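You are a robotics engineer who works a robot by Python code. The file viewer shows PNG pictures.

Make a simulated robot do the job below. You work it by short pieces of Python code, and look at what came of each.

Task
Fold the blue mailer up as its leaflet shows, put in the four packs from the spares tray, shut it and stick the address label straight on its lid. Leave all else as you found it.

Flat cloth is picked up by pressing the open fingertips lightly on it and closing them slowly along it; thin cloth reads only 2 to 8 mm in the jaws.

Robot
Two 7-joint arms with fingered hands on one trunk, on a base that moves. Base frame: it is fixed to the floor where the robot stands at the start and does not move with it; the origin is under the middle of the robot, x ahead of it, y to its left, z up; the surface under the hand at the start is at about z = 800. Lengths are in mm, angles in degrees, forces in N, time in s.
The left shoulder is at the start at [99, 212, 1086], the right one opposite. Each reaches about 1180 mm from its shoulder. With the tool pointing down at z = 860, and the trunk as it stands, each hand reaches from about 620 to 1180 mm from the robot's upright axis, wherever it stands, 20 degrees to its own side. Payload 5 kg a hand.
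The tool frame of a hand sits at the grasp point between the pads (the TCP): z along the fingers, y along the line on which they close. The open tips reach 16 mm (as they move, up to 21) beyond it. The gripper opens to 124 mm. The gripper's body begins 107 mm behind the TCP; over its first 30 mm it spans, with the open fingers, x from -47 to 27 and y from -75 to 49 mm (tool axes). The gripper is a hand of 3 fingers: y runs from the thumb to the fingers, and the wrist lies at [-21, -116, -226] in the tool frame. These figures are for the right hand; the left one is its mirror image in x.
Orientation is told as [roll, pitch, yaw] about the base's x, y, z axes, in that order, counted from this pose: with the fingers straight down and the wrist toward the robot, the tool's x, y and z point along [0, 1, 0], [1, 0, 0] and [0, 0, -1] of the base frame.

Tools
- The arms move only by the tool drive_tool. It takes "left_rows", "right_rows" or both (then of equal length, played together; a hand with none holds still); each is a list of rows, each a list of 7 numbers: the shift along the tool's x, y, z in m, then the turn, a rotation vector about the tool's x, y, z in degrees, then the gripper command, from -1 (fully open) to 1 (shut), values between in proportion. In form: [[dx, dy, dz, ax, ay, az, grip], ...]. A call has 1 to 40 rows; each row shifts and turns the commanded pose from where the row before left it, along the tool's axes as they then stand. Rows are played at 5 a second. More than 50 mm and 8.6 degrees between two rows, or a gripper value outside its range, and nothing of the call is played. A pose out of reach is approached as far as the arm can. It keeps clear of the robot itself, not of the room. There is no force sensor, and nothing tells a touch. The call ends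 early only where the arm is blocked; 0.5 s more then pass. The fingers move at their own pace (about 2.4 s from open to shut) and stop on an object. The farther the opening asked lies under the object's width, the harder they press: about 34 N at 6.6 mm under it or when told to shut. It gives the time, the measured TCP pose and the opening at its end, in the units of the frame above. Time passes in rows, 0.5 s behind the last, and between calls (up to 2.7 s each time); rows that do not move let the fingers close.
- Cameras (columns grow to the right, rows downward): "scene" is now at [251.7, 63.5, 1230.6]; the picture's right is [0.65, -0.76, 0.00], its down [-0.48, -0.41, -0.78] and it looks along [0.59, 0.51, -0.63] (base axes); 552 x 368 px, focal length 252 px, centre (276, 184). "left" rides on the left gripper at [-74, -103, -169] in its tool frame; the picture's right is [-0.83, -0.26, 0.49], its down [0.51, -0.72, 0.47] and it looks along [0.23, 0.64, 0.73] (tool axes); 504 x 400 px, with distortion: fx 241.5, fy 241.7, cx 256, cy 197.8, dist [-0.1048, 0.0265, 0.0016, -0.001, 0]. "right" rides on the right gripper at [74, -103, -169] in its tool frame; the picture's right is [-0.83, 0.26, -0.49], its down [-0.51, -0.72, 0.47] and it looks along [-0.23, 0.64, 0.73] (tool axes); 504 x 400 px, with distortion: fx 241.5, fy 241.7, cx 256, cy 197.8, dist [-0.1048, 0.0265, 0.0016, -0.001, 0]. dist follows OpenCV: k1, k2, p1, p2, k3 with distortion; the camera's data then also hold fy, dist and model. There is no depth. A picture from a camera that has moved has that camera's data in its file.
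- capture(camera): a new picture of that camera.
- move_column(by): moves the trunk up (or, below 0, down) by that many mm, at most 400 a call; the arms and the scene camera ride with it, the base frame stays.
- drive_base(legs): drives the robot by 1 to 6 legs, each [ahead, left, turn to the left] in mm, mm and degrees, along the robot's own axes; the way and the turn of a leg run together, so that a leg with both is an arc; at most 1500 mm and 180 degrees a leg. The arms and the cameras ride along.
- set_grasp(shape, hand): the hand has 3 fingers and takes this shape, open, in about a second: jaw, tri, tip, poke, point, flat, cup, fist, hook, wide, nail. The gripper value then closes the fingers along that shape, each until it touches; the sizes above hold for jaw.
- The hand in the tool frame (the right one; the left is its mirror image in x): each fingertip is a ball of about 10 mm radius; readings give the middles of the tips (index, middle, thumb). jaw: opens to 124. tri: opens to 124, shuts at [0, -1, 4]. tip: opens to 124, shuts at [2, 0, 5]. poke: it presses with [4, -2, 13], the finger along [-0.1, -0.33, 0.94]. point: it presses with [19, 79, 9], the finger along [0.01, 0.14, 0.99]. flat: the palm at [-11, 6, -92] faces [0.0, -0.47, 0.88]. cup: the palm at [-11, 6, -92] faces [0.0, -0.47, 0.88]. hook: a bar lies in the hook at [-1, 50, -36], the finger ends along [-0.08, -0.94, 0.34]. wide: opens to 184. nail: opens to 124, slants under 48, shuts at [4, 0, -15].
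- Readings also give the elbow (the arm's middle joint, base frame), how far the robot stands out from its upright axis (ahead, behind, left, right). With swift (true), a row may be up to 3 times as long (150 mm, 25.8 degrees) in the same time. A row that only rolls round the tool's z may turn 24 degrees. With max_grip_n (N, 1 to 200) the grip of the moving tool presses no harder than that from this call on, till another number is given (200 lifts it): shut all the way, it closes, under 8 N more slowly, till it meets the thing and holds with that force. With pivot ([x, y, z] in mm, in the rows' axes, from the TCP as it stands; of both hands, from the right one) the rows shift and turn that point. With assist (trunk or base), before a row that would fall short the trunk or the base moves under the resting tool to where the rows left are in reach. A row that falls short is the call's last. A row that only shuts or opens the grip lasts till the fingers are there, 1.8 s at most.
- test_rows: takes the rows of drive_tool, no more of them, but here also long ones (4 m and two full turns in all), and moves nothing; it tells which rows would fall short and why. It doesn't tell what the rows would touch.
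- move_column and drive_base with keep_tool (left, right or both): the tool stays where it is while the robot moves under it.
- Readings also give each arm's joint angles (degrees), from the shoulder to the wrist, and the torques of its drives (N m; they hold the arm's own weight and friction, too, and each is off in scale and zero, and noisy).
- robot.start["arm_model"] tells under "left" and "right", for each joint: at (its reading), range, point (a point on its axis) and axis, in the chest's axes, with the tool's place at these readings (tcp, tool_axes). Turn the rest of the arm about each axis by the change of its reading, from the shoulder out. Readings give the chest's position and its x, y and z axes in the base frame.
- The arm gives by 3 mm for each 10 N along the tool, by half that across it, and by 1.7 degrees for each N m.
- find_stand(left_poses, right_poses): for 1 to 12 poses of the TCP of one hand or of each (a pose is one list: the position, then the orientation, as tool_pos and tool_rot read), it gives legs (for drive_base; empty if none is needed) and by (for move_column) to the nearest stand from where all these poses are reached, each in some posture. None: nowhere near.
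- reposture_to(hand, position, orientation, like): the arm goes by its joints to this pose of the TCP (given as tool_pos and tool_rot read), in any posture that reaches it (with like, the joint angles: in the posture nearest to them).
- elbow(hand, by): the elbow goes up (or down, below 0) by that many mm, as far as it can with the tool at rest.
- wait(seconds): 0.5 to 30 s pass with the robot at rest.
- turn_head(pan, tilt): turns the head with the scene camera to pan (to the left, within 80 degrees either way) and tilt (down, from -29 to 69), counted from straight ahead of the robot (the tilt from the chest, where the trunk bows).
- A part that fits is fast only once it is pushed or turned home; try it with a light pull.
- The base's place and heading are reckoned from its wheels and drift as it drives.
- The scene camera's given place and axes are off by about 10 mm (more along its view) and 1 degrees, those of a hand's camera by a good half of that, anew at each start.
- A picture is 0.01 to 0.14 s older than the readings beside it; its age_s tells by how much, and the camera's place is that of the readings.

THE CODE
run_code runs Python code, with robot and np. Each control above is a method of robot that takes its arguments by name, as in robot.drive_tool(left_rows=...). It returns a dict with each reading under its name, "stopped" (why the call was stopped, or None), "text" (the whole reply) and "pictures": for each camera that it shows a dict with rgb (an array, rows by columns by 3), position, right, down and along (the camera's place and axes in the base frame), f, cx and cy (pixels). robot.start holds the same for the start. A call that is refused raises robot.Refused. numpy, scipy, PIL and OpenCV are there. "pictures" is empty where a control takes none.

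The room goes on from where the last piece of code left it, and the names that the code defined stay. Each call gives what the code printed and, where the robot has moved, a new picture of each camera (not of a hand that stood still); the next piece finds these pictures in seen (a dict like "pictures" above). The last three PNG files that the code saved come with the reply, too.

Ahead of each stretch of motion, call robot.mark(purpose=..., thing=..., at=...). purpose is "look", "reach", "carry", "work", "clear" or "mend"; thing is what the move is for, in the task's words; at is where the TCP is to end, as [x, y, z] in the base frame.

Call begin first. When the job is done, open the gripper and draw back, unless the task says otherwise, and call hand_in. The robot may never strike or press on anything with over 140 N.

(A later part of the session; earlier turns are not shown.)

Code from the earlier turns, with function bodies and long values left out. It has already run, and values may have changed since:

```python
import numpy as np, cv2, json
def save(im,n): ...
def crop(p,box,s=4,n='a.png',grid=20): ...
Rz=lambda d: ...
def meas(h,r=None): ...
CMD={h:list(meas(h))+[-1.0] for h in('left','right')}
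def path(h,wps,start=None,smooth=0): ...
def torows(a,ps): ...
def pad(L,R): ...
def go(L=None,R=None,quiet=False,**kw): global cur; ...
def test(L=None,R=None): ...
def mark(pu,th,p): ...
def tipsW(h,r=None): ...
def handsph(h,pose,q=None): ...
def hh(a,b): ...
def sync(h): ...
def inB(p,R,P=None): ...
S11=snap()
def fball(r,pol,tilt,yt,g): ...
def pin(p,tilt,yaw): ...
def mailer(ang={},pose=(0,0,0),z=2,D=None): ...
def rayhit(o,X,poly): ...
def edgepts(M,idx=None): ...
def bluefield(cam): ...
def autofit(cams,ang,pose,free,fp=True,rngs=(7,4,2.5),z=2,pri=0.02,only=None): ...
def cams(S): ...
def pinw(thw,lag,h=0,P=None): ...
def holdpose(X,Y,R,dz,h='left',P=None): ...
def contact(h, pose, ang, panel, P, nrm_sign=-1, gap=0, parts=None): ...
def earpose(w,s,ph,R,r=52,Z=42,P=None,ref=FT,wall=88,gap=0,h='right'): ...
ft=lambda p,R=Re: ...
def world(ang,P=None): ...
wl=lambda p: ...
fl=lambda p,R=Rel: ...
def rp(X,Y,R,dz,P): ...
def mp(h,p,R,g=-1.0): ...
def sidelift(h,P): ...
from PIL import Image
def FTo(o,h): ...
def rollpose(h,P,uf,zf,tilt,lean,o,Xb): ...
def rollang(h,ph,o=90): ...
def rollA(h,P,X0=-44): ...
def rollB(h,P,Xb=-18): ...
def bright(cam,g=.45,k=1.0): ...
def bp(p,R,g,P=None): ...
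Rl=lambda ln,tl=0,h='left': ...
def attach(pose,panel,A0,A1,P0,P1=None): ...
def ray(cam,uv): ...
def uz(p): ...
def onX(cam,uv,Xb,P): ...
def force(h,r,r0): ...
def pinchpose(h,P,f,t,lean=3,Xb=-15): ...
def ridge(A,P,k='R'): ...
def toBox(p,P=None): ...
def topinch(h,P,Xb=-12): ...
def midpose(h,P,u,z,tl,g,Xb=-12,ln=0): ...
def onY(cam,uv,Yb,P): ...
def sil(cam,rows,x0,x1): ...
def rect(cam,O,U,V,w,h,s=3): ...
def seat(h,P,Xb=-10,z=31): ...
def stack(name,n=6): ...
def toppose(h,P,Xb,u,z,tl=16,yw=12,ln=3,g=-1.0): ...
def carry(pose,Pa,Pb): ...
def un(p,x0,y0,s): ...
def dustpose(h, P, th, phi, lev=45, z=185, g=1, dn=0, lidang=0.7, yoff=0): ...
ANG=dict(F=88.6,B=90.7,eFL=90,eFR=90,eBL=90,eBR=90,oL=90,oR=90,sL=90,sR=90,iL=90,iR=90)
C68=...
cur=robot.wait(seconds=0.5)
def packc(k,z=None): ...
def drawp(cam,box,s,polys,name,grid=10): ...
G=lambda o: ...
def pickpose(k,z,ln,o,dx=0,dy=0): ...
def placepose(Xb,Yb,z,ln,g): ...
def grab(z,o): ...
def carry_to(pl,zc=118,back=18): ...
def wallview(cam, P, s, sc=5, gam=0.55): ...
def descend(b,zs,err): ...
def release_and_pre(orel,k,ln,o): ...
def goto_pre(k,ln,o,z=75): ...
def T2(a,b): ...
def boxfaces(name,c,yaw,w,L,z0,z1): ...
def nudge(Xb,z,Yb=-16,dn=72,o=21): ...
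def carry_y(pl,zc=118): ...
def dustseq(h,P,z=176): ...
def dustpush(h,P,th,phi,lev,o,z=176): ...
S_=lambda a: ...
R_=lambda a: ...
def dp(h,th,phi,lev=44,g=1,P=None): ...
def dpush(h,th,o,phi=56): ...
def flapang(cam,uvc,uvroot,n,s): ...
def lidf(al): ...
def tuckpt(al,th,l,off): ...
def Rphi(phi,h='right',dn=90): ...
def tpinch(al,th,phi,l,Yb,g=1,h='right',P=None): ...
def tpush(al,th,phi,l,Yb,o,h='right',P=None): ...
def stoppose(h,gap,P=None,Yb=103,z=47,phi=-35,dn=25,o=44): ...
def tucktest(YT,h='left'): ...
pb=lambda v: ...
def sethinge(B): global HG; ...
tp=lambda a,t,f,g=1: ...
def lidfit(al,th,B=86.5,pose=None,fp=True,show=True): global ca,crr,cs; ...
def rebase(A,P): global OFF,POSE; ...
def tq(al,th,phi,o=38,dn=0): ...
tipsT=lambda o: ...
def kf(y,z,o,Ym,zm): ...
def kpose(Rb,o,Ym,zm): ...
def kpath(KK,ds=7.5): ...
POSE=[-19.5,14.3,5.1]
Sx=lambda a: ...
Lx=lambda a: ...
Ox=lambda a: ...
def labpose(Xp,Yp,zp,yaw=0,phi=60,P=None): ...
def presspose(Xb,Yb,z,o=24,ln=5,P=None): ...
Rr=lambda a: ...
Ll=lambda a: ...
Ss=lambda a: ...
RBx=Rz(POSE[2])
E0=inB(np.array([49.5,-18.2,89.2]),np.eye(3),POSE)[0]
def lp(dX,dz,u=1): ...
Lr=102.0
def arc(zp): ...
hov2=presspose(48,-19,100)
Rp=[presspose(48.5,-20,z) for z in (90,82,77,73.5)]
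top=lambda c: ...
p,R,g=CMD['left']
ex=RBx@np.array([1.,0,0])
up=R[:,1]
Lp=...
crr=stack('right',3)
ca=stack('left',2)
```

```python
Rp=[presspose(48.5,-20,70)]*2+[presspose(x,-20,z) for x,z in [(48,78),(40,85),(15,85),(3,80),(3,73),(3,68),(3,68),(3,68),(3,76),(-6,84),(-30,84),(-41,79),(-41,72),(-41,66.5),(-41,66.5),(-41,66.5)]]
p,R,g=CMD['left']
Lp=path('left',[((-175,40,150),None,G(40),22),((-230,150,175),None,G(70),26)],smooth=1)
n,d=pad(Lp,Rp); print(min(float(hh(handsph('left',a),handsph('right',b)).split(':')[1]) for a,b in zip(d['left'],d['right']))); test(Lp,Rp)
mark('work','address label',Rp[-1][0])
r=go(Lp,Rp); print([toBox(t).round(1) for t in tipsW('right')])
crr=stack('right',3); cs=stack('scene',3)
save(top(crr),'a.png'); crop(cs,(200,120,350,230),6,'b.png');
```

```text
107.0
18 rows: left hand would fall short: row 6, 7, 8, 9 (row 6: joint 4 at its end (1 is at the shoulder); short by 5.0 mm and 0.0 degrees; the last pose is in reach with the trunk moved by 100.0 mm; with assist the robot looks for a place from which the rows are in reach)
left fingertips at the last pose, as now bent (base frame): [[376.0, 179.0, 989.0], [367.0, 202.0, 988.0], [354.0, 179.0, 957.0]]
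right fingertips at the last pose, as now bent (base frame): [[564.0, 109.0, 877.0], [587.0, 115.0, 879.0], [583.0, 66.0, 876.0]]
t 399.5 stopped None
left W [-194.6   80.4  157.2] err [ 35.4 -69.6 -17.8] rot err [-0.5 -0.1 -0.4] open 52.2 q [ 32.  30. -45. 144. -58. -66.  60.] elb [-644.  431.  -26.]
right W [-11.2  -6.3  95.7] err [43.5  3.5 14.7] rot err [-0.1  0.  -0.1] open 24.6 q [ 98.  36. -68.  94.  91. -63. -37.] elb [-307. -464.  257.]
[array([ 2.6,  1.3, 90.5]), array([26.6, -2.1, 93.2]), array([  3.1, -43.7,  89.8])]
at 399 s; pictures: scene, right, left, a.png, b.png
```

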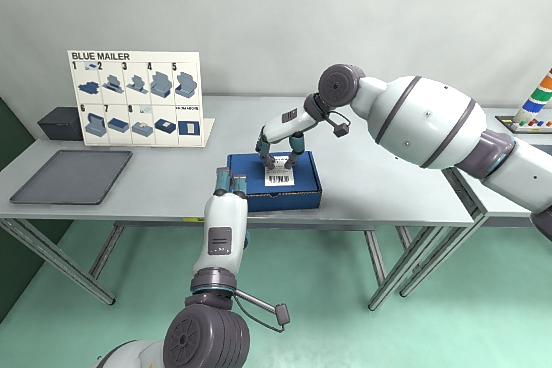

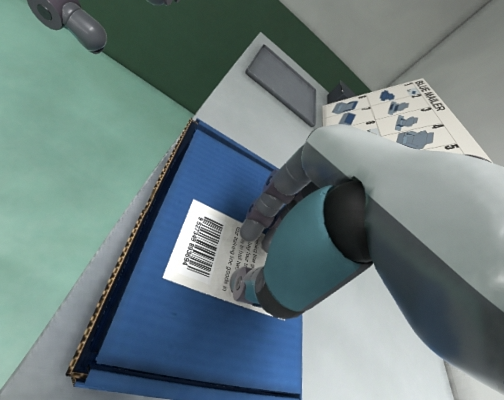

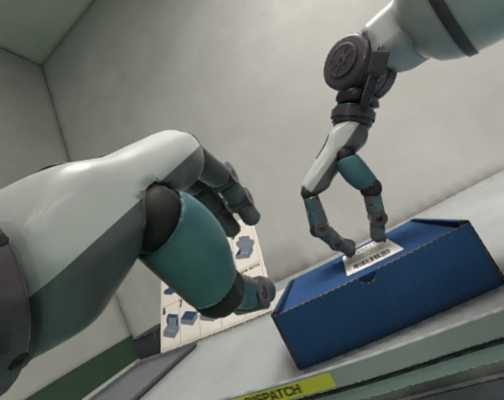

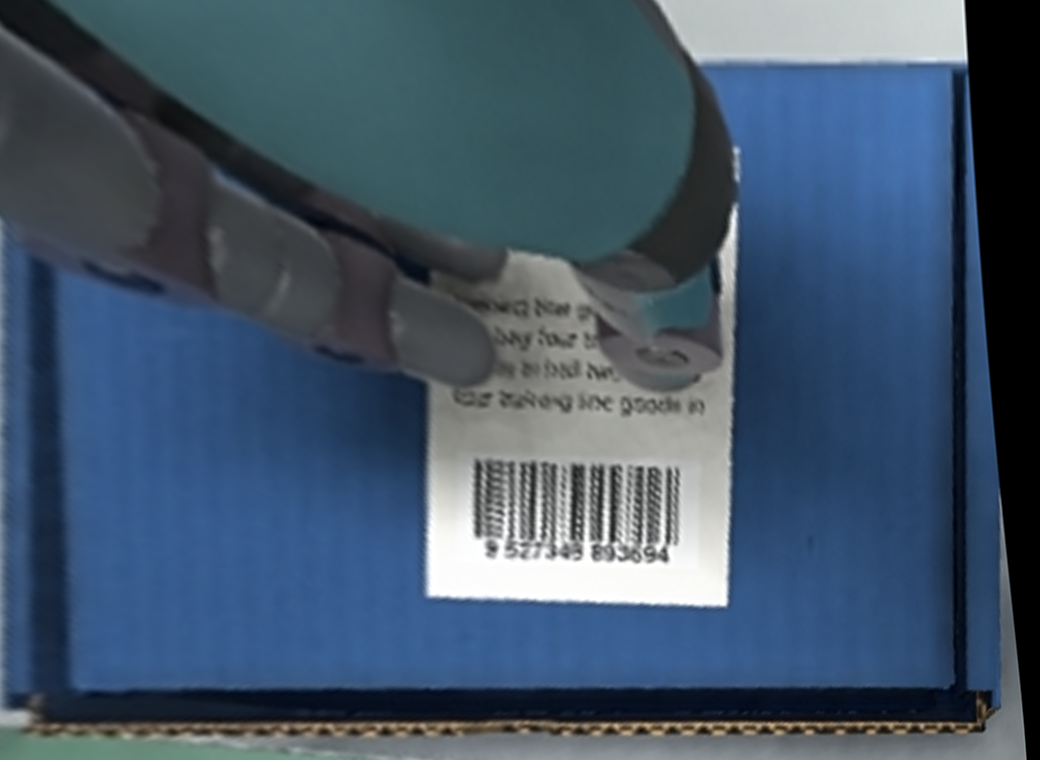

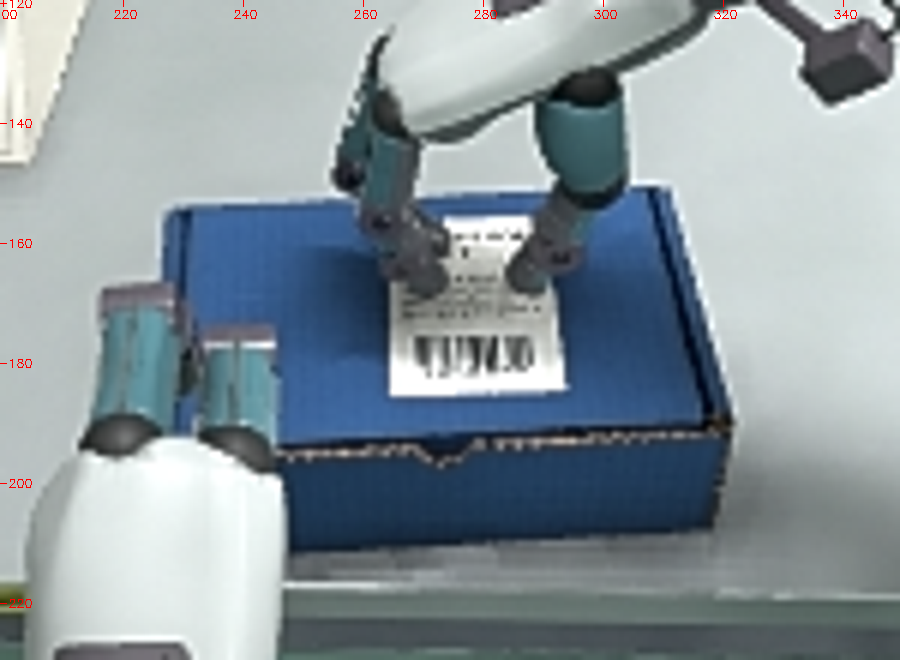

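```python
print(cur['text'][:300])
CMD['right']=list(Rp[5]); CMD['left']=[*meas('left'),Lp[5][2]]
print(sync('right'), meas('right')[0]-CMD['right'][0])
if np.linalg.norm(meas('right')[0]-CMD['right'][0])<4:
    mark('work','address label',Rp[-1][0])
    r1=go(None,Rp[6:10]); print([toBox(t).round(1) for t in tipsW('right')])
    r=go(None,Rp[10:]); print([toBox(t).round(1) for t in tipsW('right')])
    crr=stack('right',3); cs=stack('scene',3)
    save(top(crr),'a.png'); crop(cs,(200,120,350,230),6,'b.png');
```

```text
t: 399.5
left_tool_pos: [416.4, 129.1, 957.2]
left_tool_rot: [-1.1, -60.1, 23.5]
left_opening: 52.2
left_shape: jaw
left_fingertips: [[-9.0, 34.8, 5.0], [15.5, 35.6, 5.3], [0.2, -37.1, 3.8]]
left_joint angles: [32.1, 30.0, -45.0, 144.0, -57.7, -66.1, 60.2]
left_joint torques: [14.81, 5.78, 8.26, 10.
[-0.68  0.64  0.32] [ 0.33 -1.08  0.83]
t 400.3 stopped None
left W [-194.6   79.5  159. ] err [-0.  -0.9  1.8] rot err [0.1 0.  0.4] open 52.3 q [ 32.  30. -45. 144. -58. -66.  60.] elb [-642.  428.  -25.]
right W [-11.3  -6.7  90.9] err [-0.4 -0.9  8.4] rot err [-0.5  0.  -0.1] open 25.4 q [ 98.  36. -69.  94.  91. -63. -38.] elb [-307. -466.  257.]
[array([ 2.5,  0.9, 85.6]), array([26.5, -2.6, 88.2]), array([  2.2, -44.6,  86.8])]
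t 402.2 stopped None
left W [-194.5   79.5  158.9] err [ 0.1 -1.   1.7] rot err [0.1 0.  0.4] open 52.3 q [ 32.  30. -45. 144. -58. -66.  60.] elb [-646.  430.  -23.]
right W [-55.3 -11.1  89.4] err [-0.6 -1.3  8.4] rot err [-0.5 -0.1 -0. ] open 24.5 q [ 96.  39. -69. 102.  89. -62. -33.] elb [-322. -488.  257.]
[array([-41.8,   0.4,  84.1]), array([-17.8,  -3. ,  86.7]), array([-40.1, -44.7,  85.4])]
at 402 s; pictures: scene, right, a.png, b.png
```

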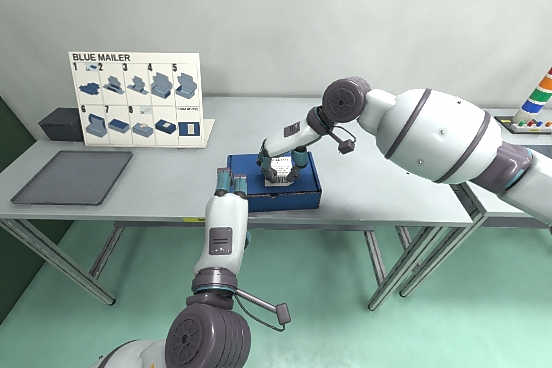

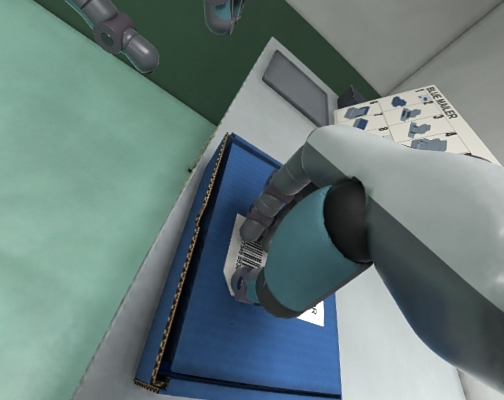

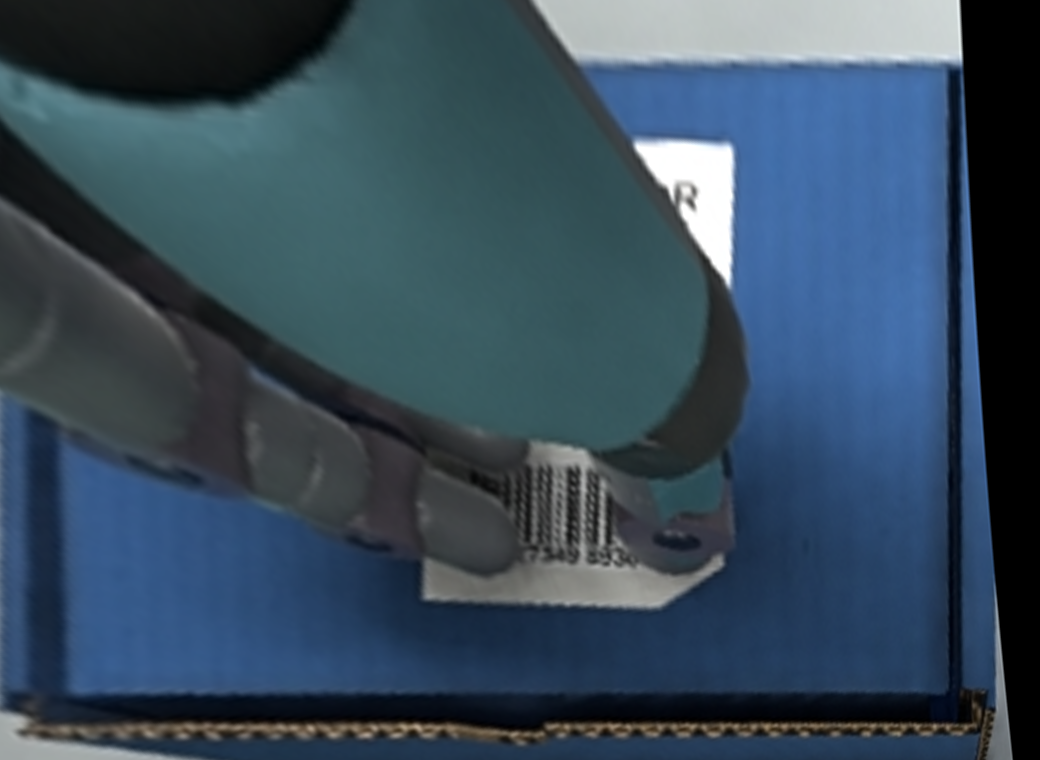

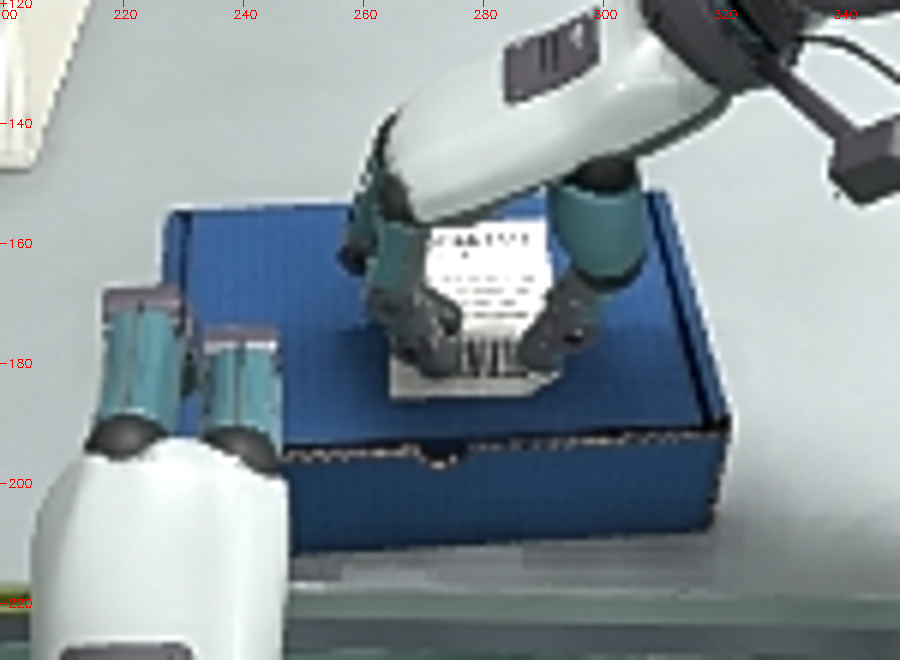

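```python
def labmeasure(c):
    im=rect(c,inB(np.array([95,125,74.5]),np.eye(3),POSE)[0],RBx@np.array([0,-1,0.]),RBx@np.array([-1,0,0.]),260,190,4); return im
im0=labmeasure(crr)
mark('work','address label',presspose(-41,-25,72)[0])
r=go(None,[presspose(-41,-20,70),presspose(-41,-20,72),presspose(-41,-22.5,72),presspose(-41,-25,72),presspose(-41,-26,72)]); print([toBox(t).round(1) for t in tipsW('right')])
crr=stack('right',3); im1=labmeasure(crr)
save(np.vstack([im0[440:760,380:1040],im1[440:760,380:1040]]),'a.png'); save(im1,'b.png')
```

```text
t 403.7 stopped None
left W [-194.9   81.2  159.3] err [-0.3  0.7  2.1] rot err [0.1 0.  0.3] open 52.3 q [ 32.  30. -45. 144. -58. -66.  60.] elb [-646.  430.  -23.]
right W [-53.9 -16.2  89.5] err [ 0.3 -0.5  3. ] rot err [-0.1  0.1  0. ] open 24.3 q [ 96.  40. -68. 102.  90. -62. -34.] elb [-330. -492.  254.]
[array([-40.9,  -4.8,  84.3]), array([-16.8,  -8.2,  86.9]), array([-41.2, -47.9,  85.8])]
at 404 s; pictures: scene, right, a.png, b.png
```

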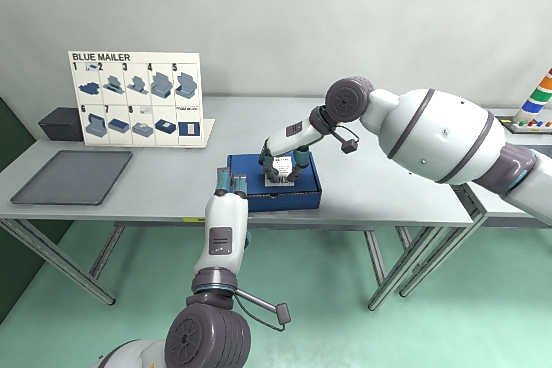

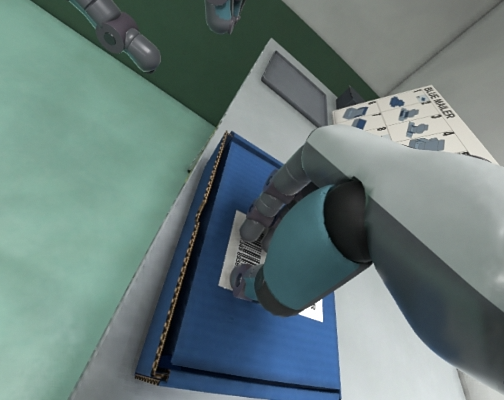

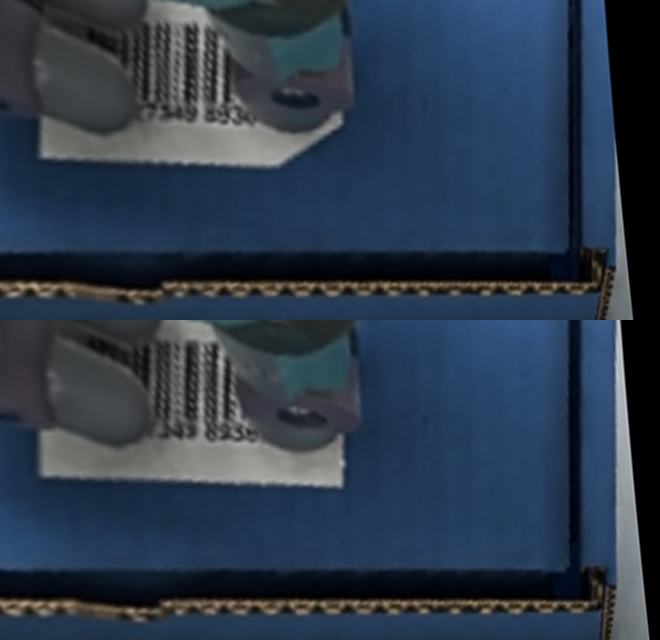

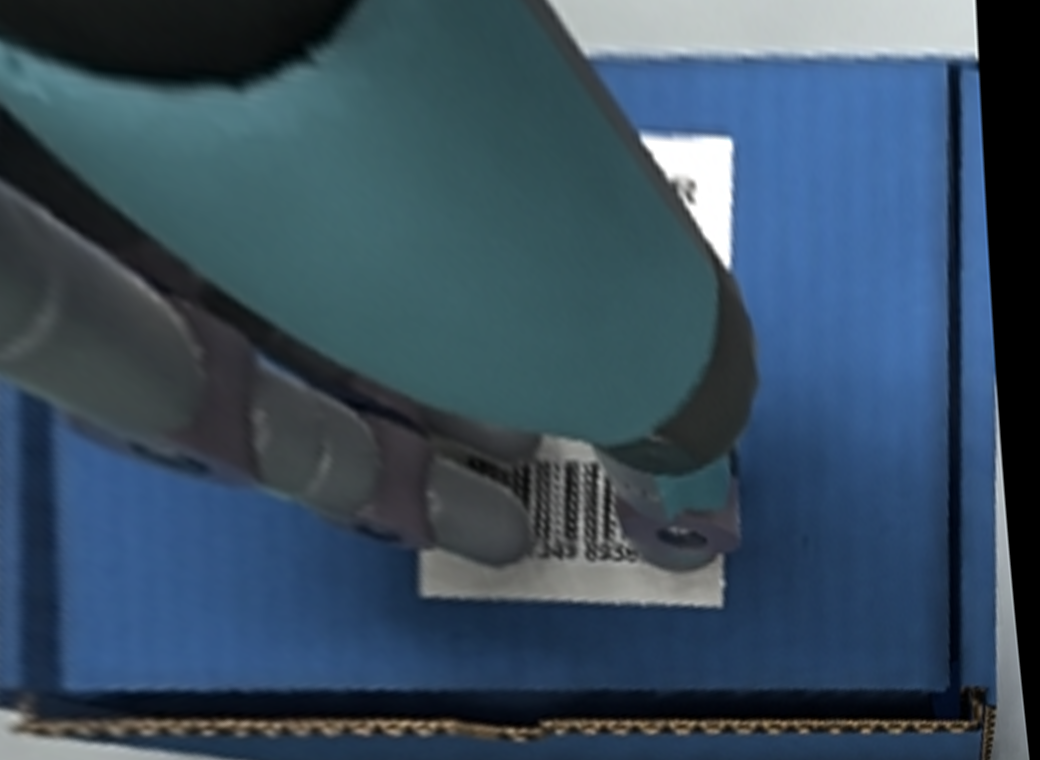

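```python
p,R,g=CMD['right']
Rp=path('right',[(p+[0,0,18],None,None,9),(p+[-10,-15,75],None,G(60),28),((-120,-210,215),None,G(110),40)],smooth=1)
pl_,Rl_,gl=CMD['left']; Lp=[[pl_,Rl_,G(52+58*(i+1)/len(Rp))] for i in range(len(Rp))]
t=robot.test_rows(left_rows=torows(CMD['left'],Lp),right_rows=torows(CMD['right'],Rp))['text']; print(t)
if 'every row is in reach' in t:
    mark('clear','blue mailer',Rp[-1][0])
    r=go(Lp,Rp)
    cs=stack('scene',6); crr=stack('right',4); ca=stack('left',3)
    crop(cs,(200,120,350,230),6,'a.png'); save(labmeasure(crr),'b.png'); crop(crr,(0,0,504,400),2,'c.png')
```

```text
every row is in reach
left fingertips at the last pose, as now bent (base frame): [[440.0, 128.0, 988.0], [431.0, 151.0, 988.0], [402.0, 122.0, 925.0]]
right fingertips at the last pose, as now bent (base frame): [[569.0, -102.0, 1010.0], [592.0, -96.0, 1012.0], [587.0, -142.0, 1010.0]]
t 406.8 stopped None
left W [-193.7   78.7  158.4] err [ 0.9 -1.8  1.2] rot err [0.1 0.  0.3] open 109.1 q [ 32.  30. -45. 144. -58. -66.  60.] elb [-645.  430.  -26.]
right W [-115.6 -209.9  214.7] err [ 4.4  0.1 -0.3] rot err [0.  0.1 0. ] open 111.4 q [ 98.  62. -58. 111. 108. -71. -43.] elb [-450. -619.  324.]
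at 407 s; pictures: scene, right, left, a.png, b.png, c.png
```

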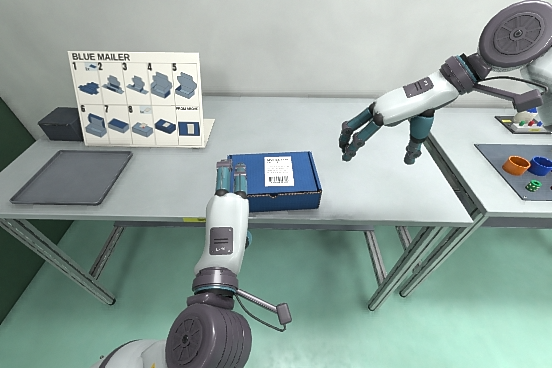

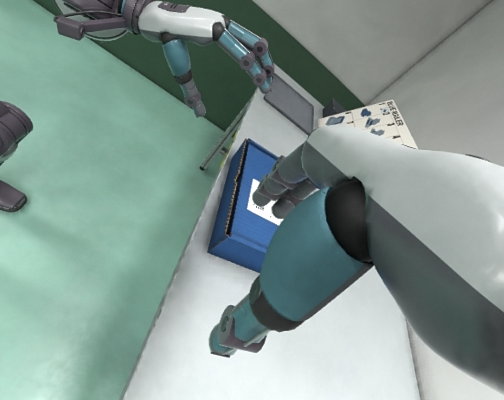

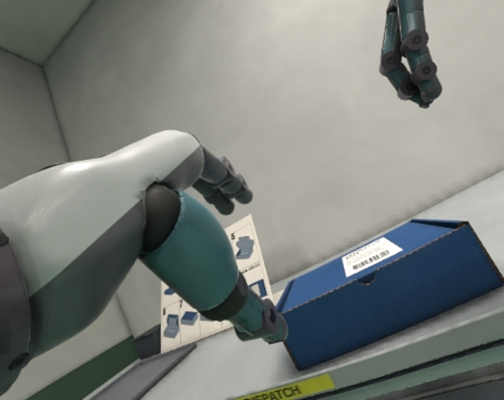

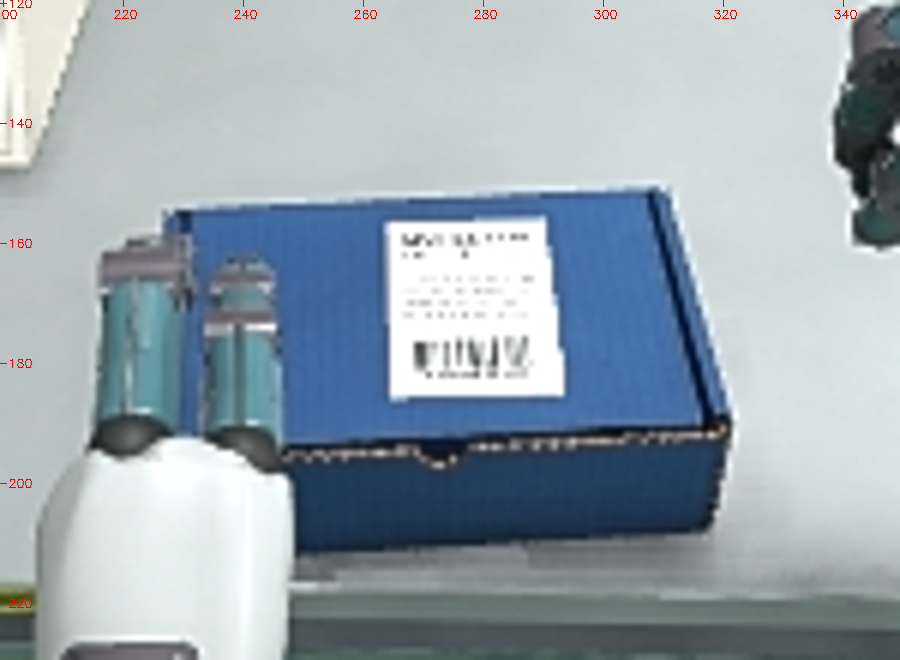

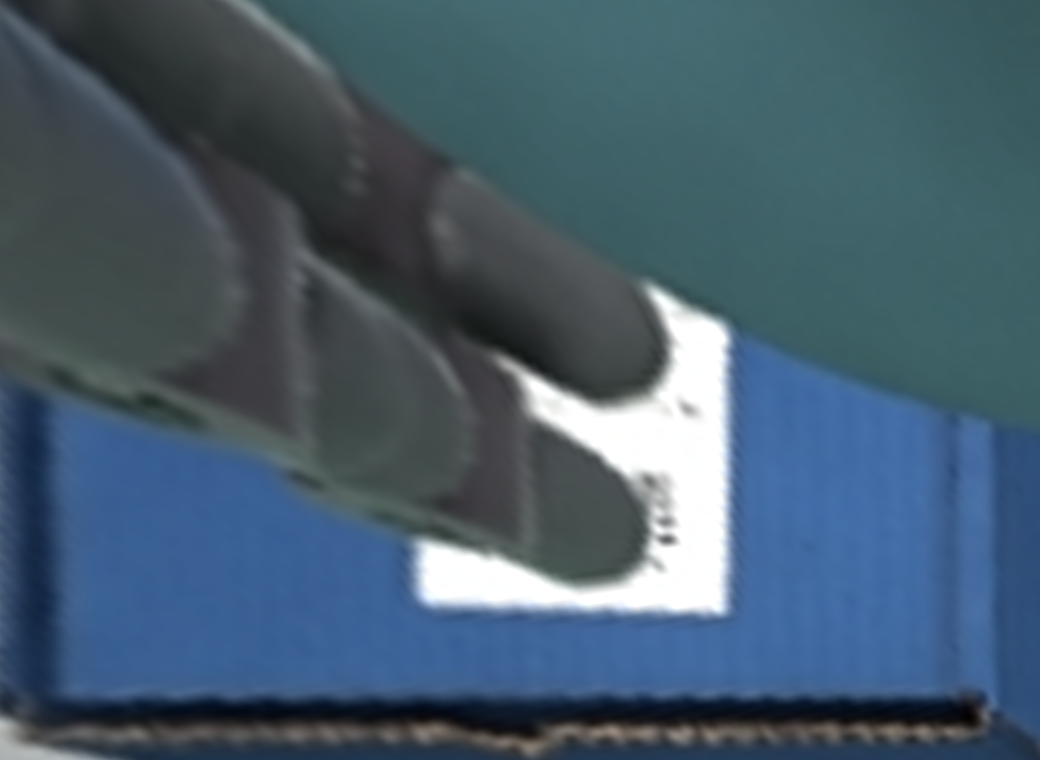

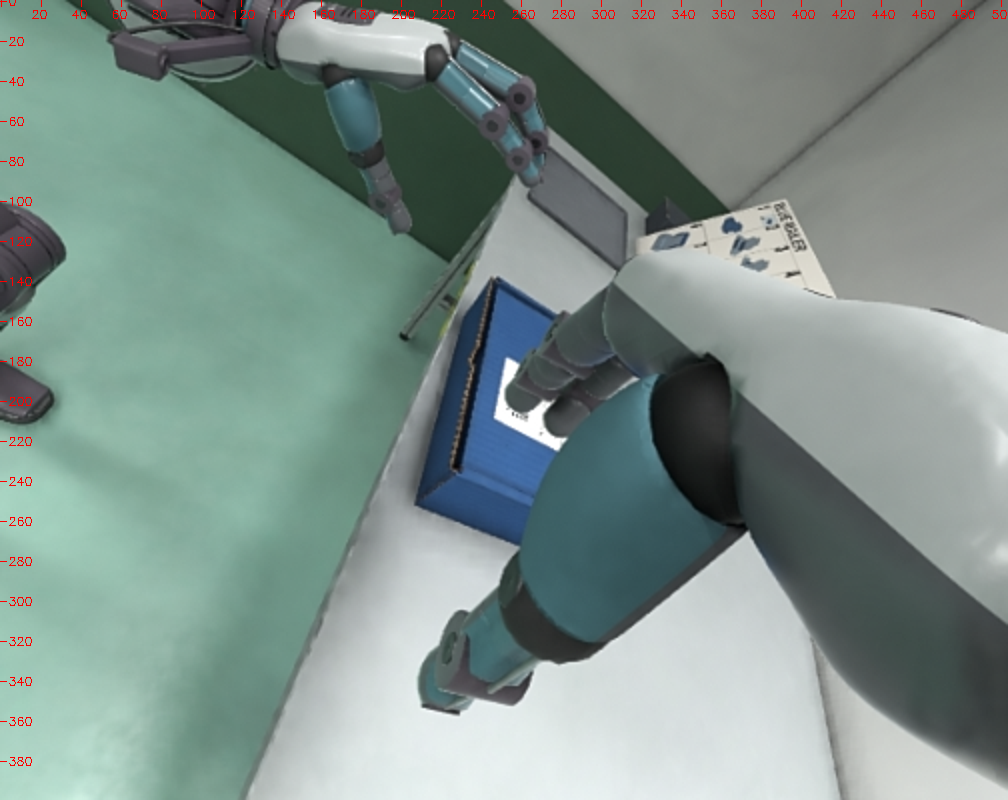

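```python
cs0=cs
cur=robot.wait(seconds=4)
cs=stack('scene',8); crr=stack('right',3); ca=stack('left',3)
A2,P2=autofit([cs,crr,ca],{**ANG,'B':88,'F':85,'lid':93.5},[-21.8,14.7,4.8],['B','F','lid'])
top_=rect(cs,inB(np.array([100,135,74.]),np.eye(3),P2)[0],Rz(P2[2])@np.array([0,-1,0.]),Rz(P2[2])@np.array([-1,0,0.]),270,200,4); save(top_,'a.png')
a=C68[0]['rgb']; save(np.vstack([np.array(Image.fromarray(x[30:230]).resize((1104,400),Image.BICUBIC)) for x in (S11['scene']['rgb'],cs['rgb'])]),'b.png')
print('change in 4 s:',np.abs(cs['rgb'][150:215,246:325].astype(float)-cs0['rgb'][150:215,246:325]).mean())
m=(top_.min(2)>190)[60:640,380:800].astype(np.uint8); cn=max(cv2.findContours(m,0,1)[0],key=cv2.contourArea); (cx,cy),(w,h),an=cv2.minAreaRect(cn); print('label centre X,Y',100-(cy+60)/4,135-(cx+380)/4,'size',w/4,h/4,'angle',an)
```

```text
n [188, 218, 255] med 0.48 [-22.96  14.34   5.46] {'B': 89.9, 'F': 90.0, 'lid': 91.8}
change in 4 s: 0.8422590068159689
label centre X,Y 7.2494964599609375 -18.76416778564453 size 77.66749572753906 120.19041442871094 angle 2.030914306640625
at 411 s; pictures: scene, a.png, b.png
```

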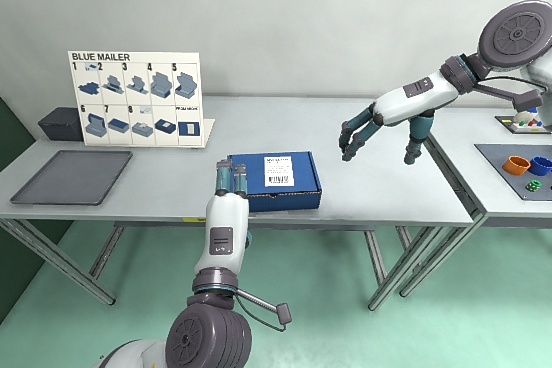

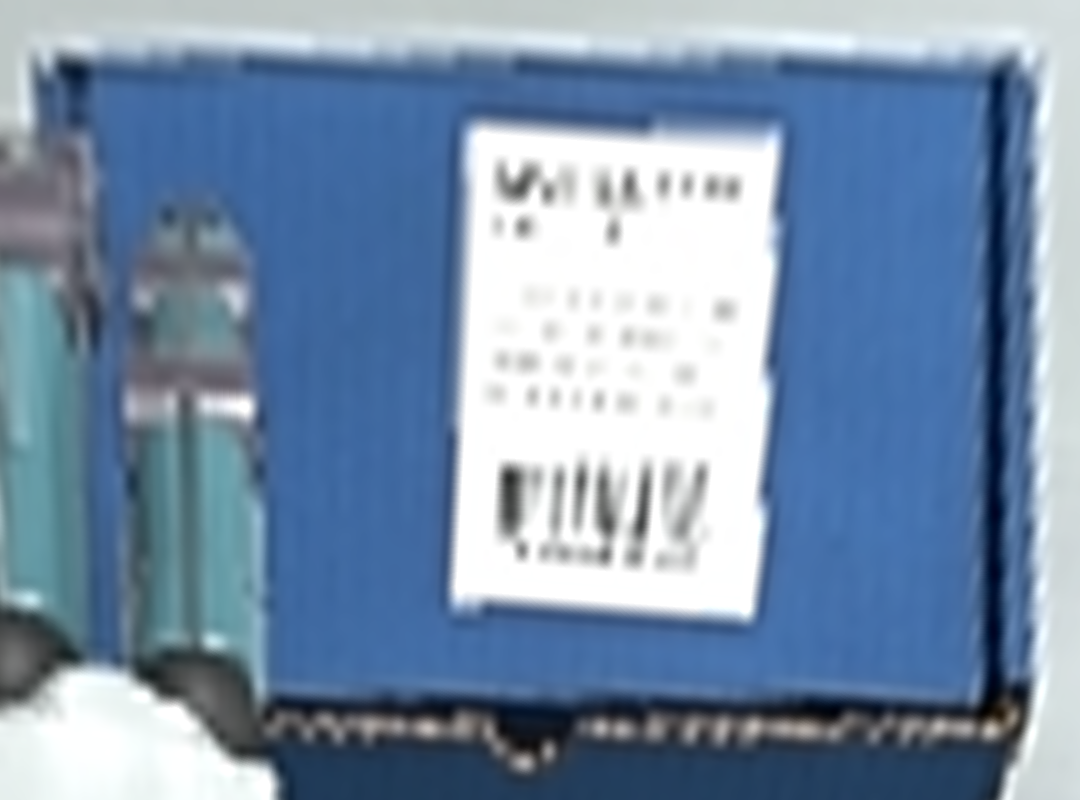

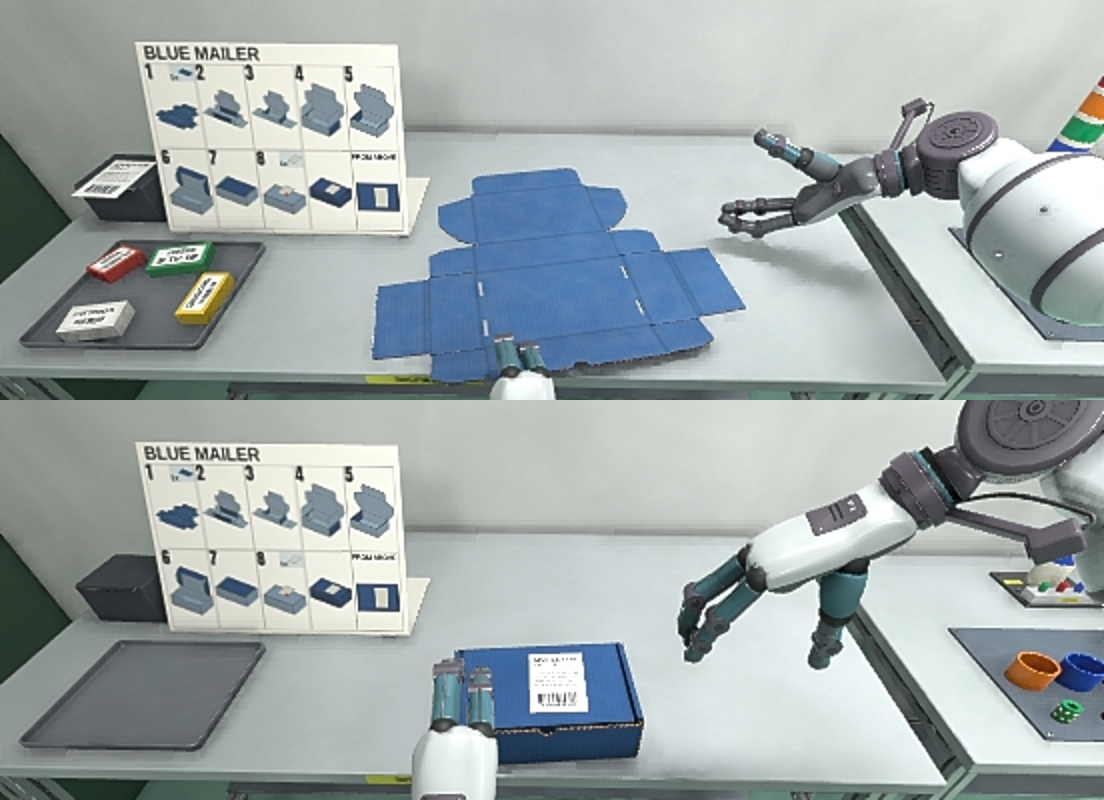

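Request:
hand_in()

```text
Handed in.
```

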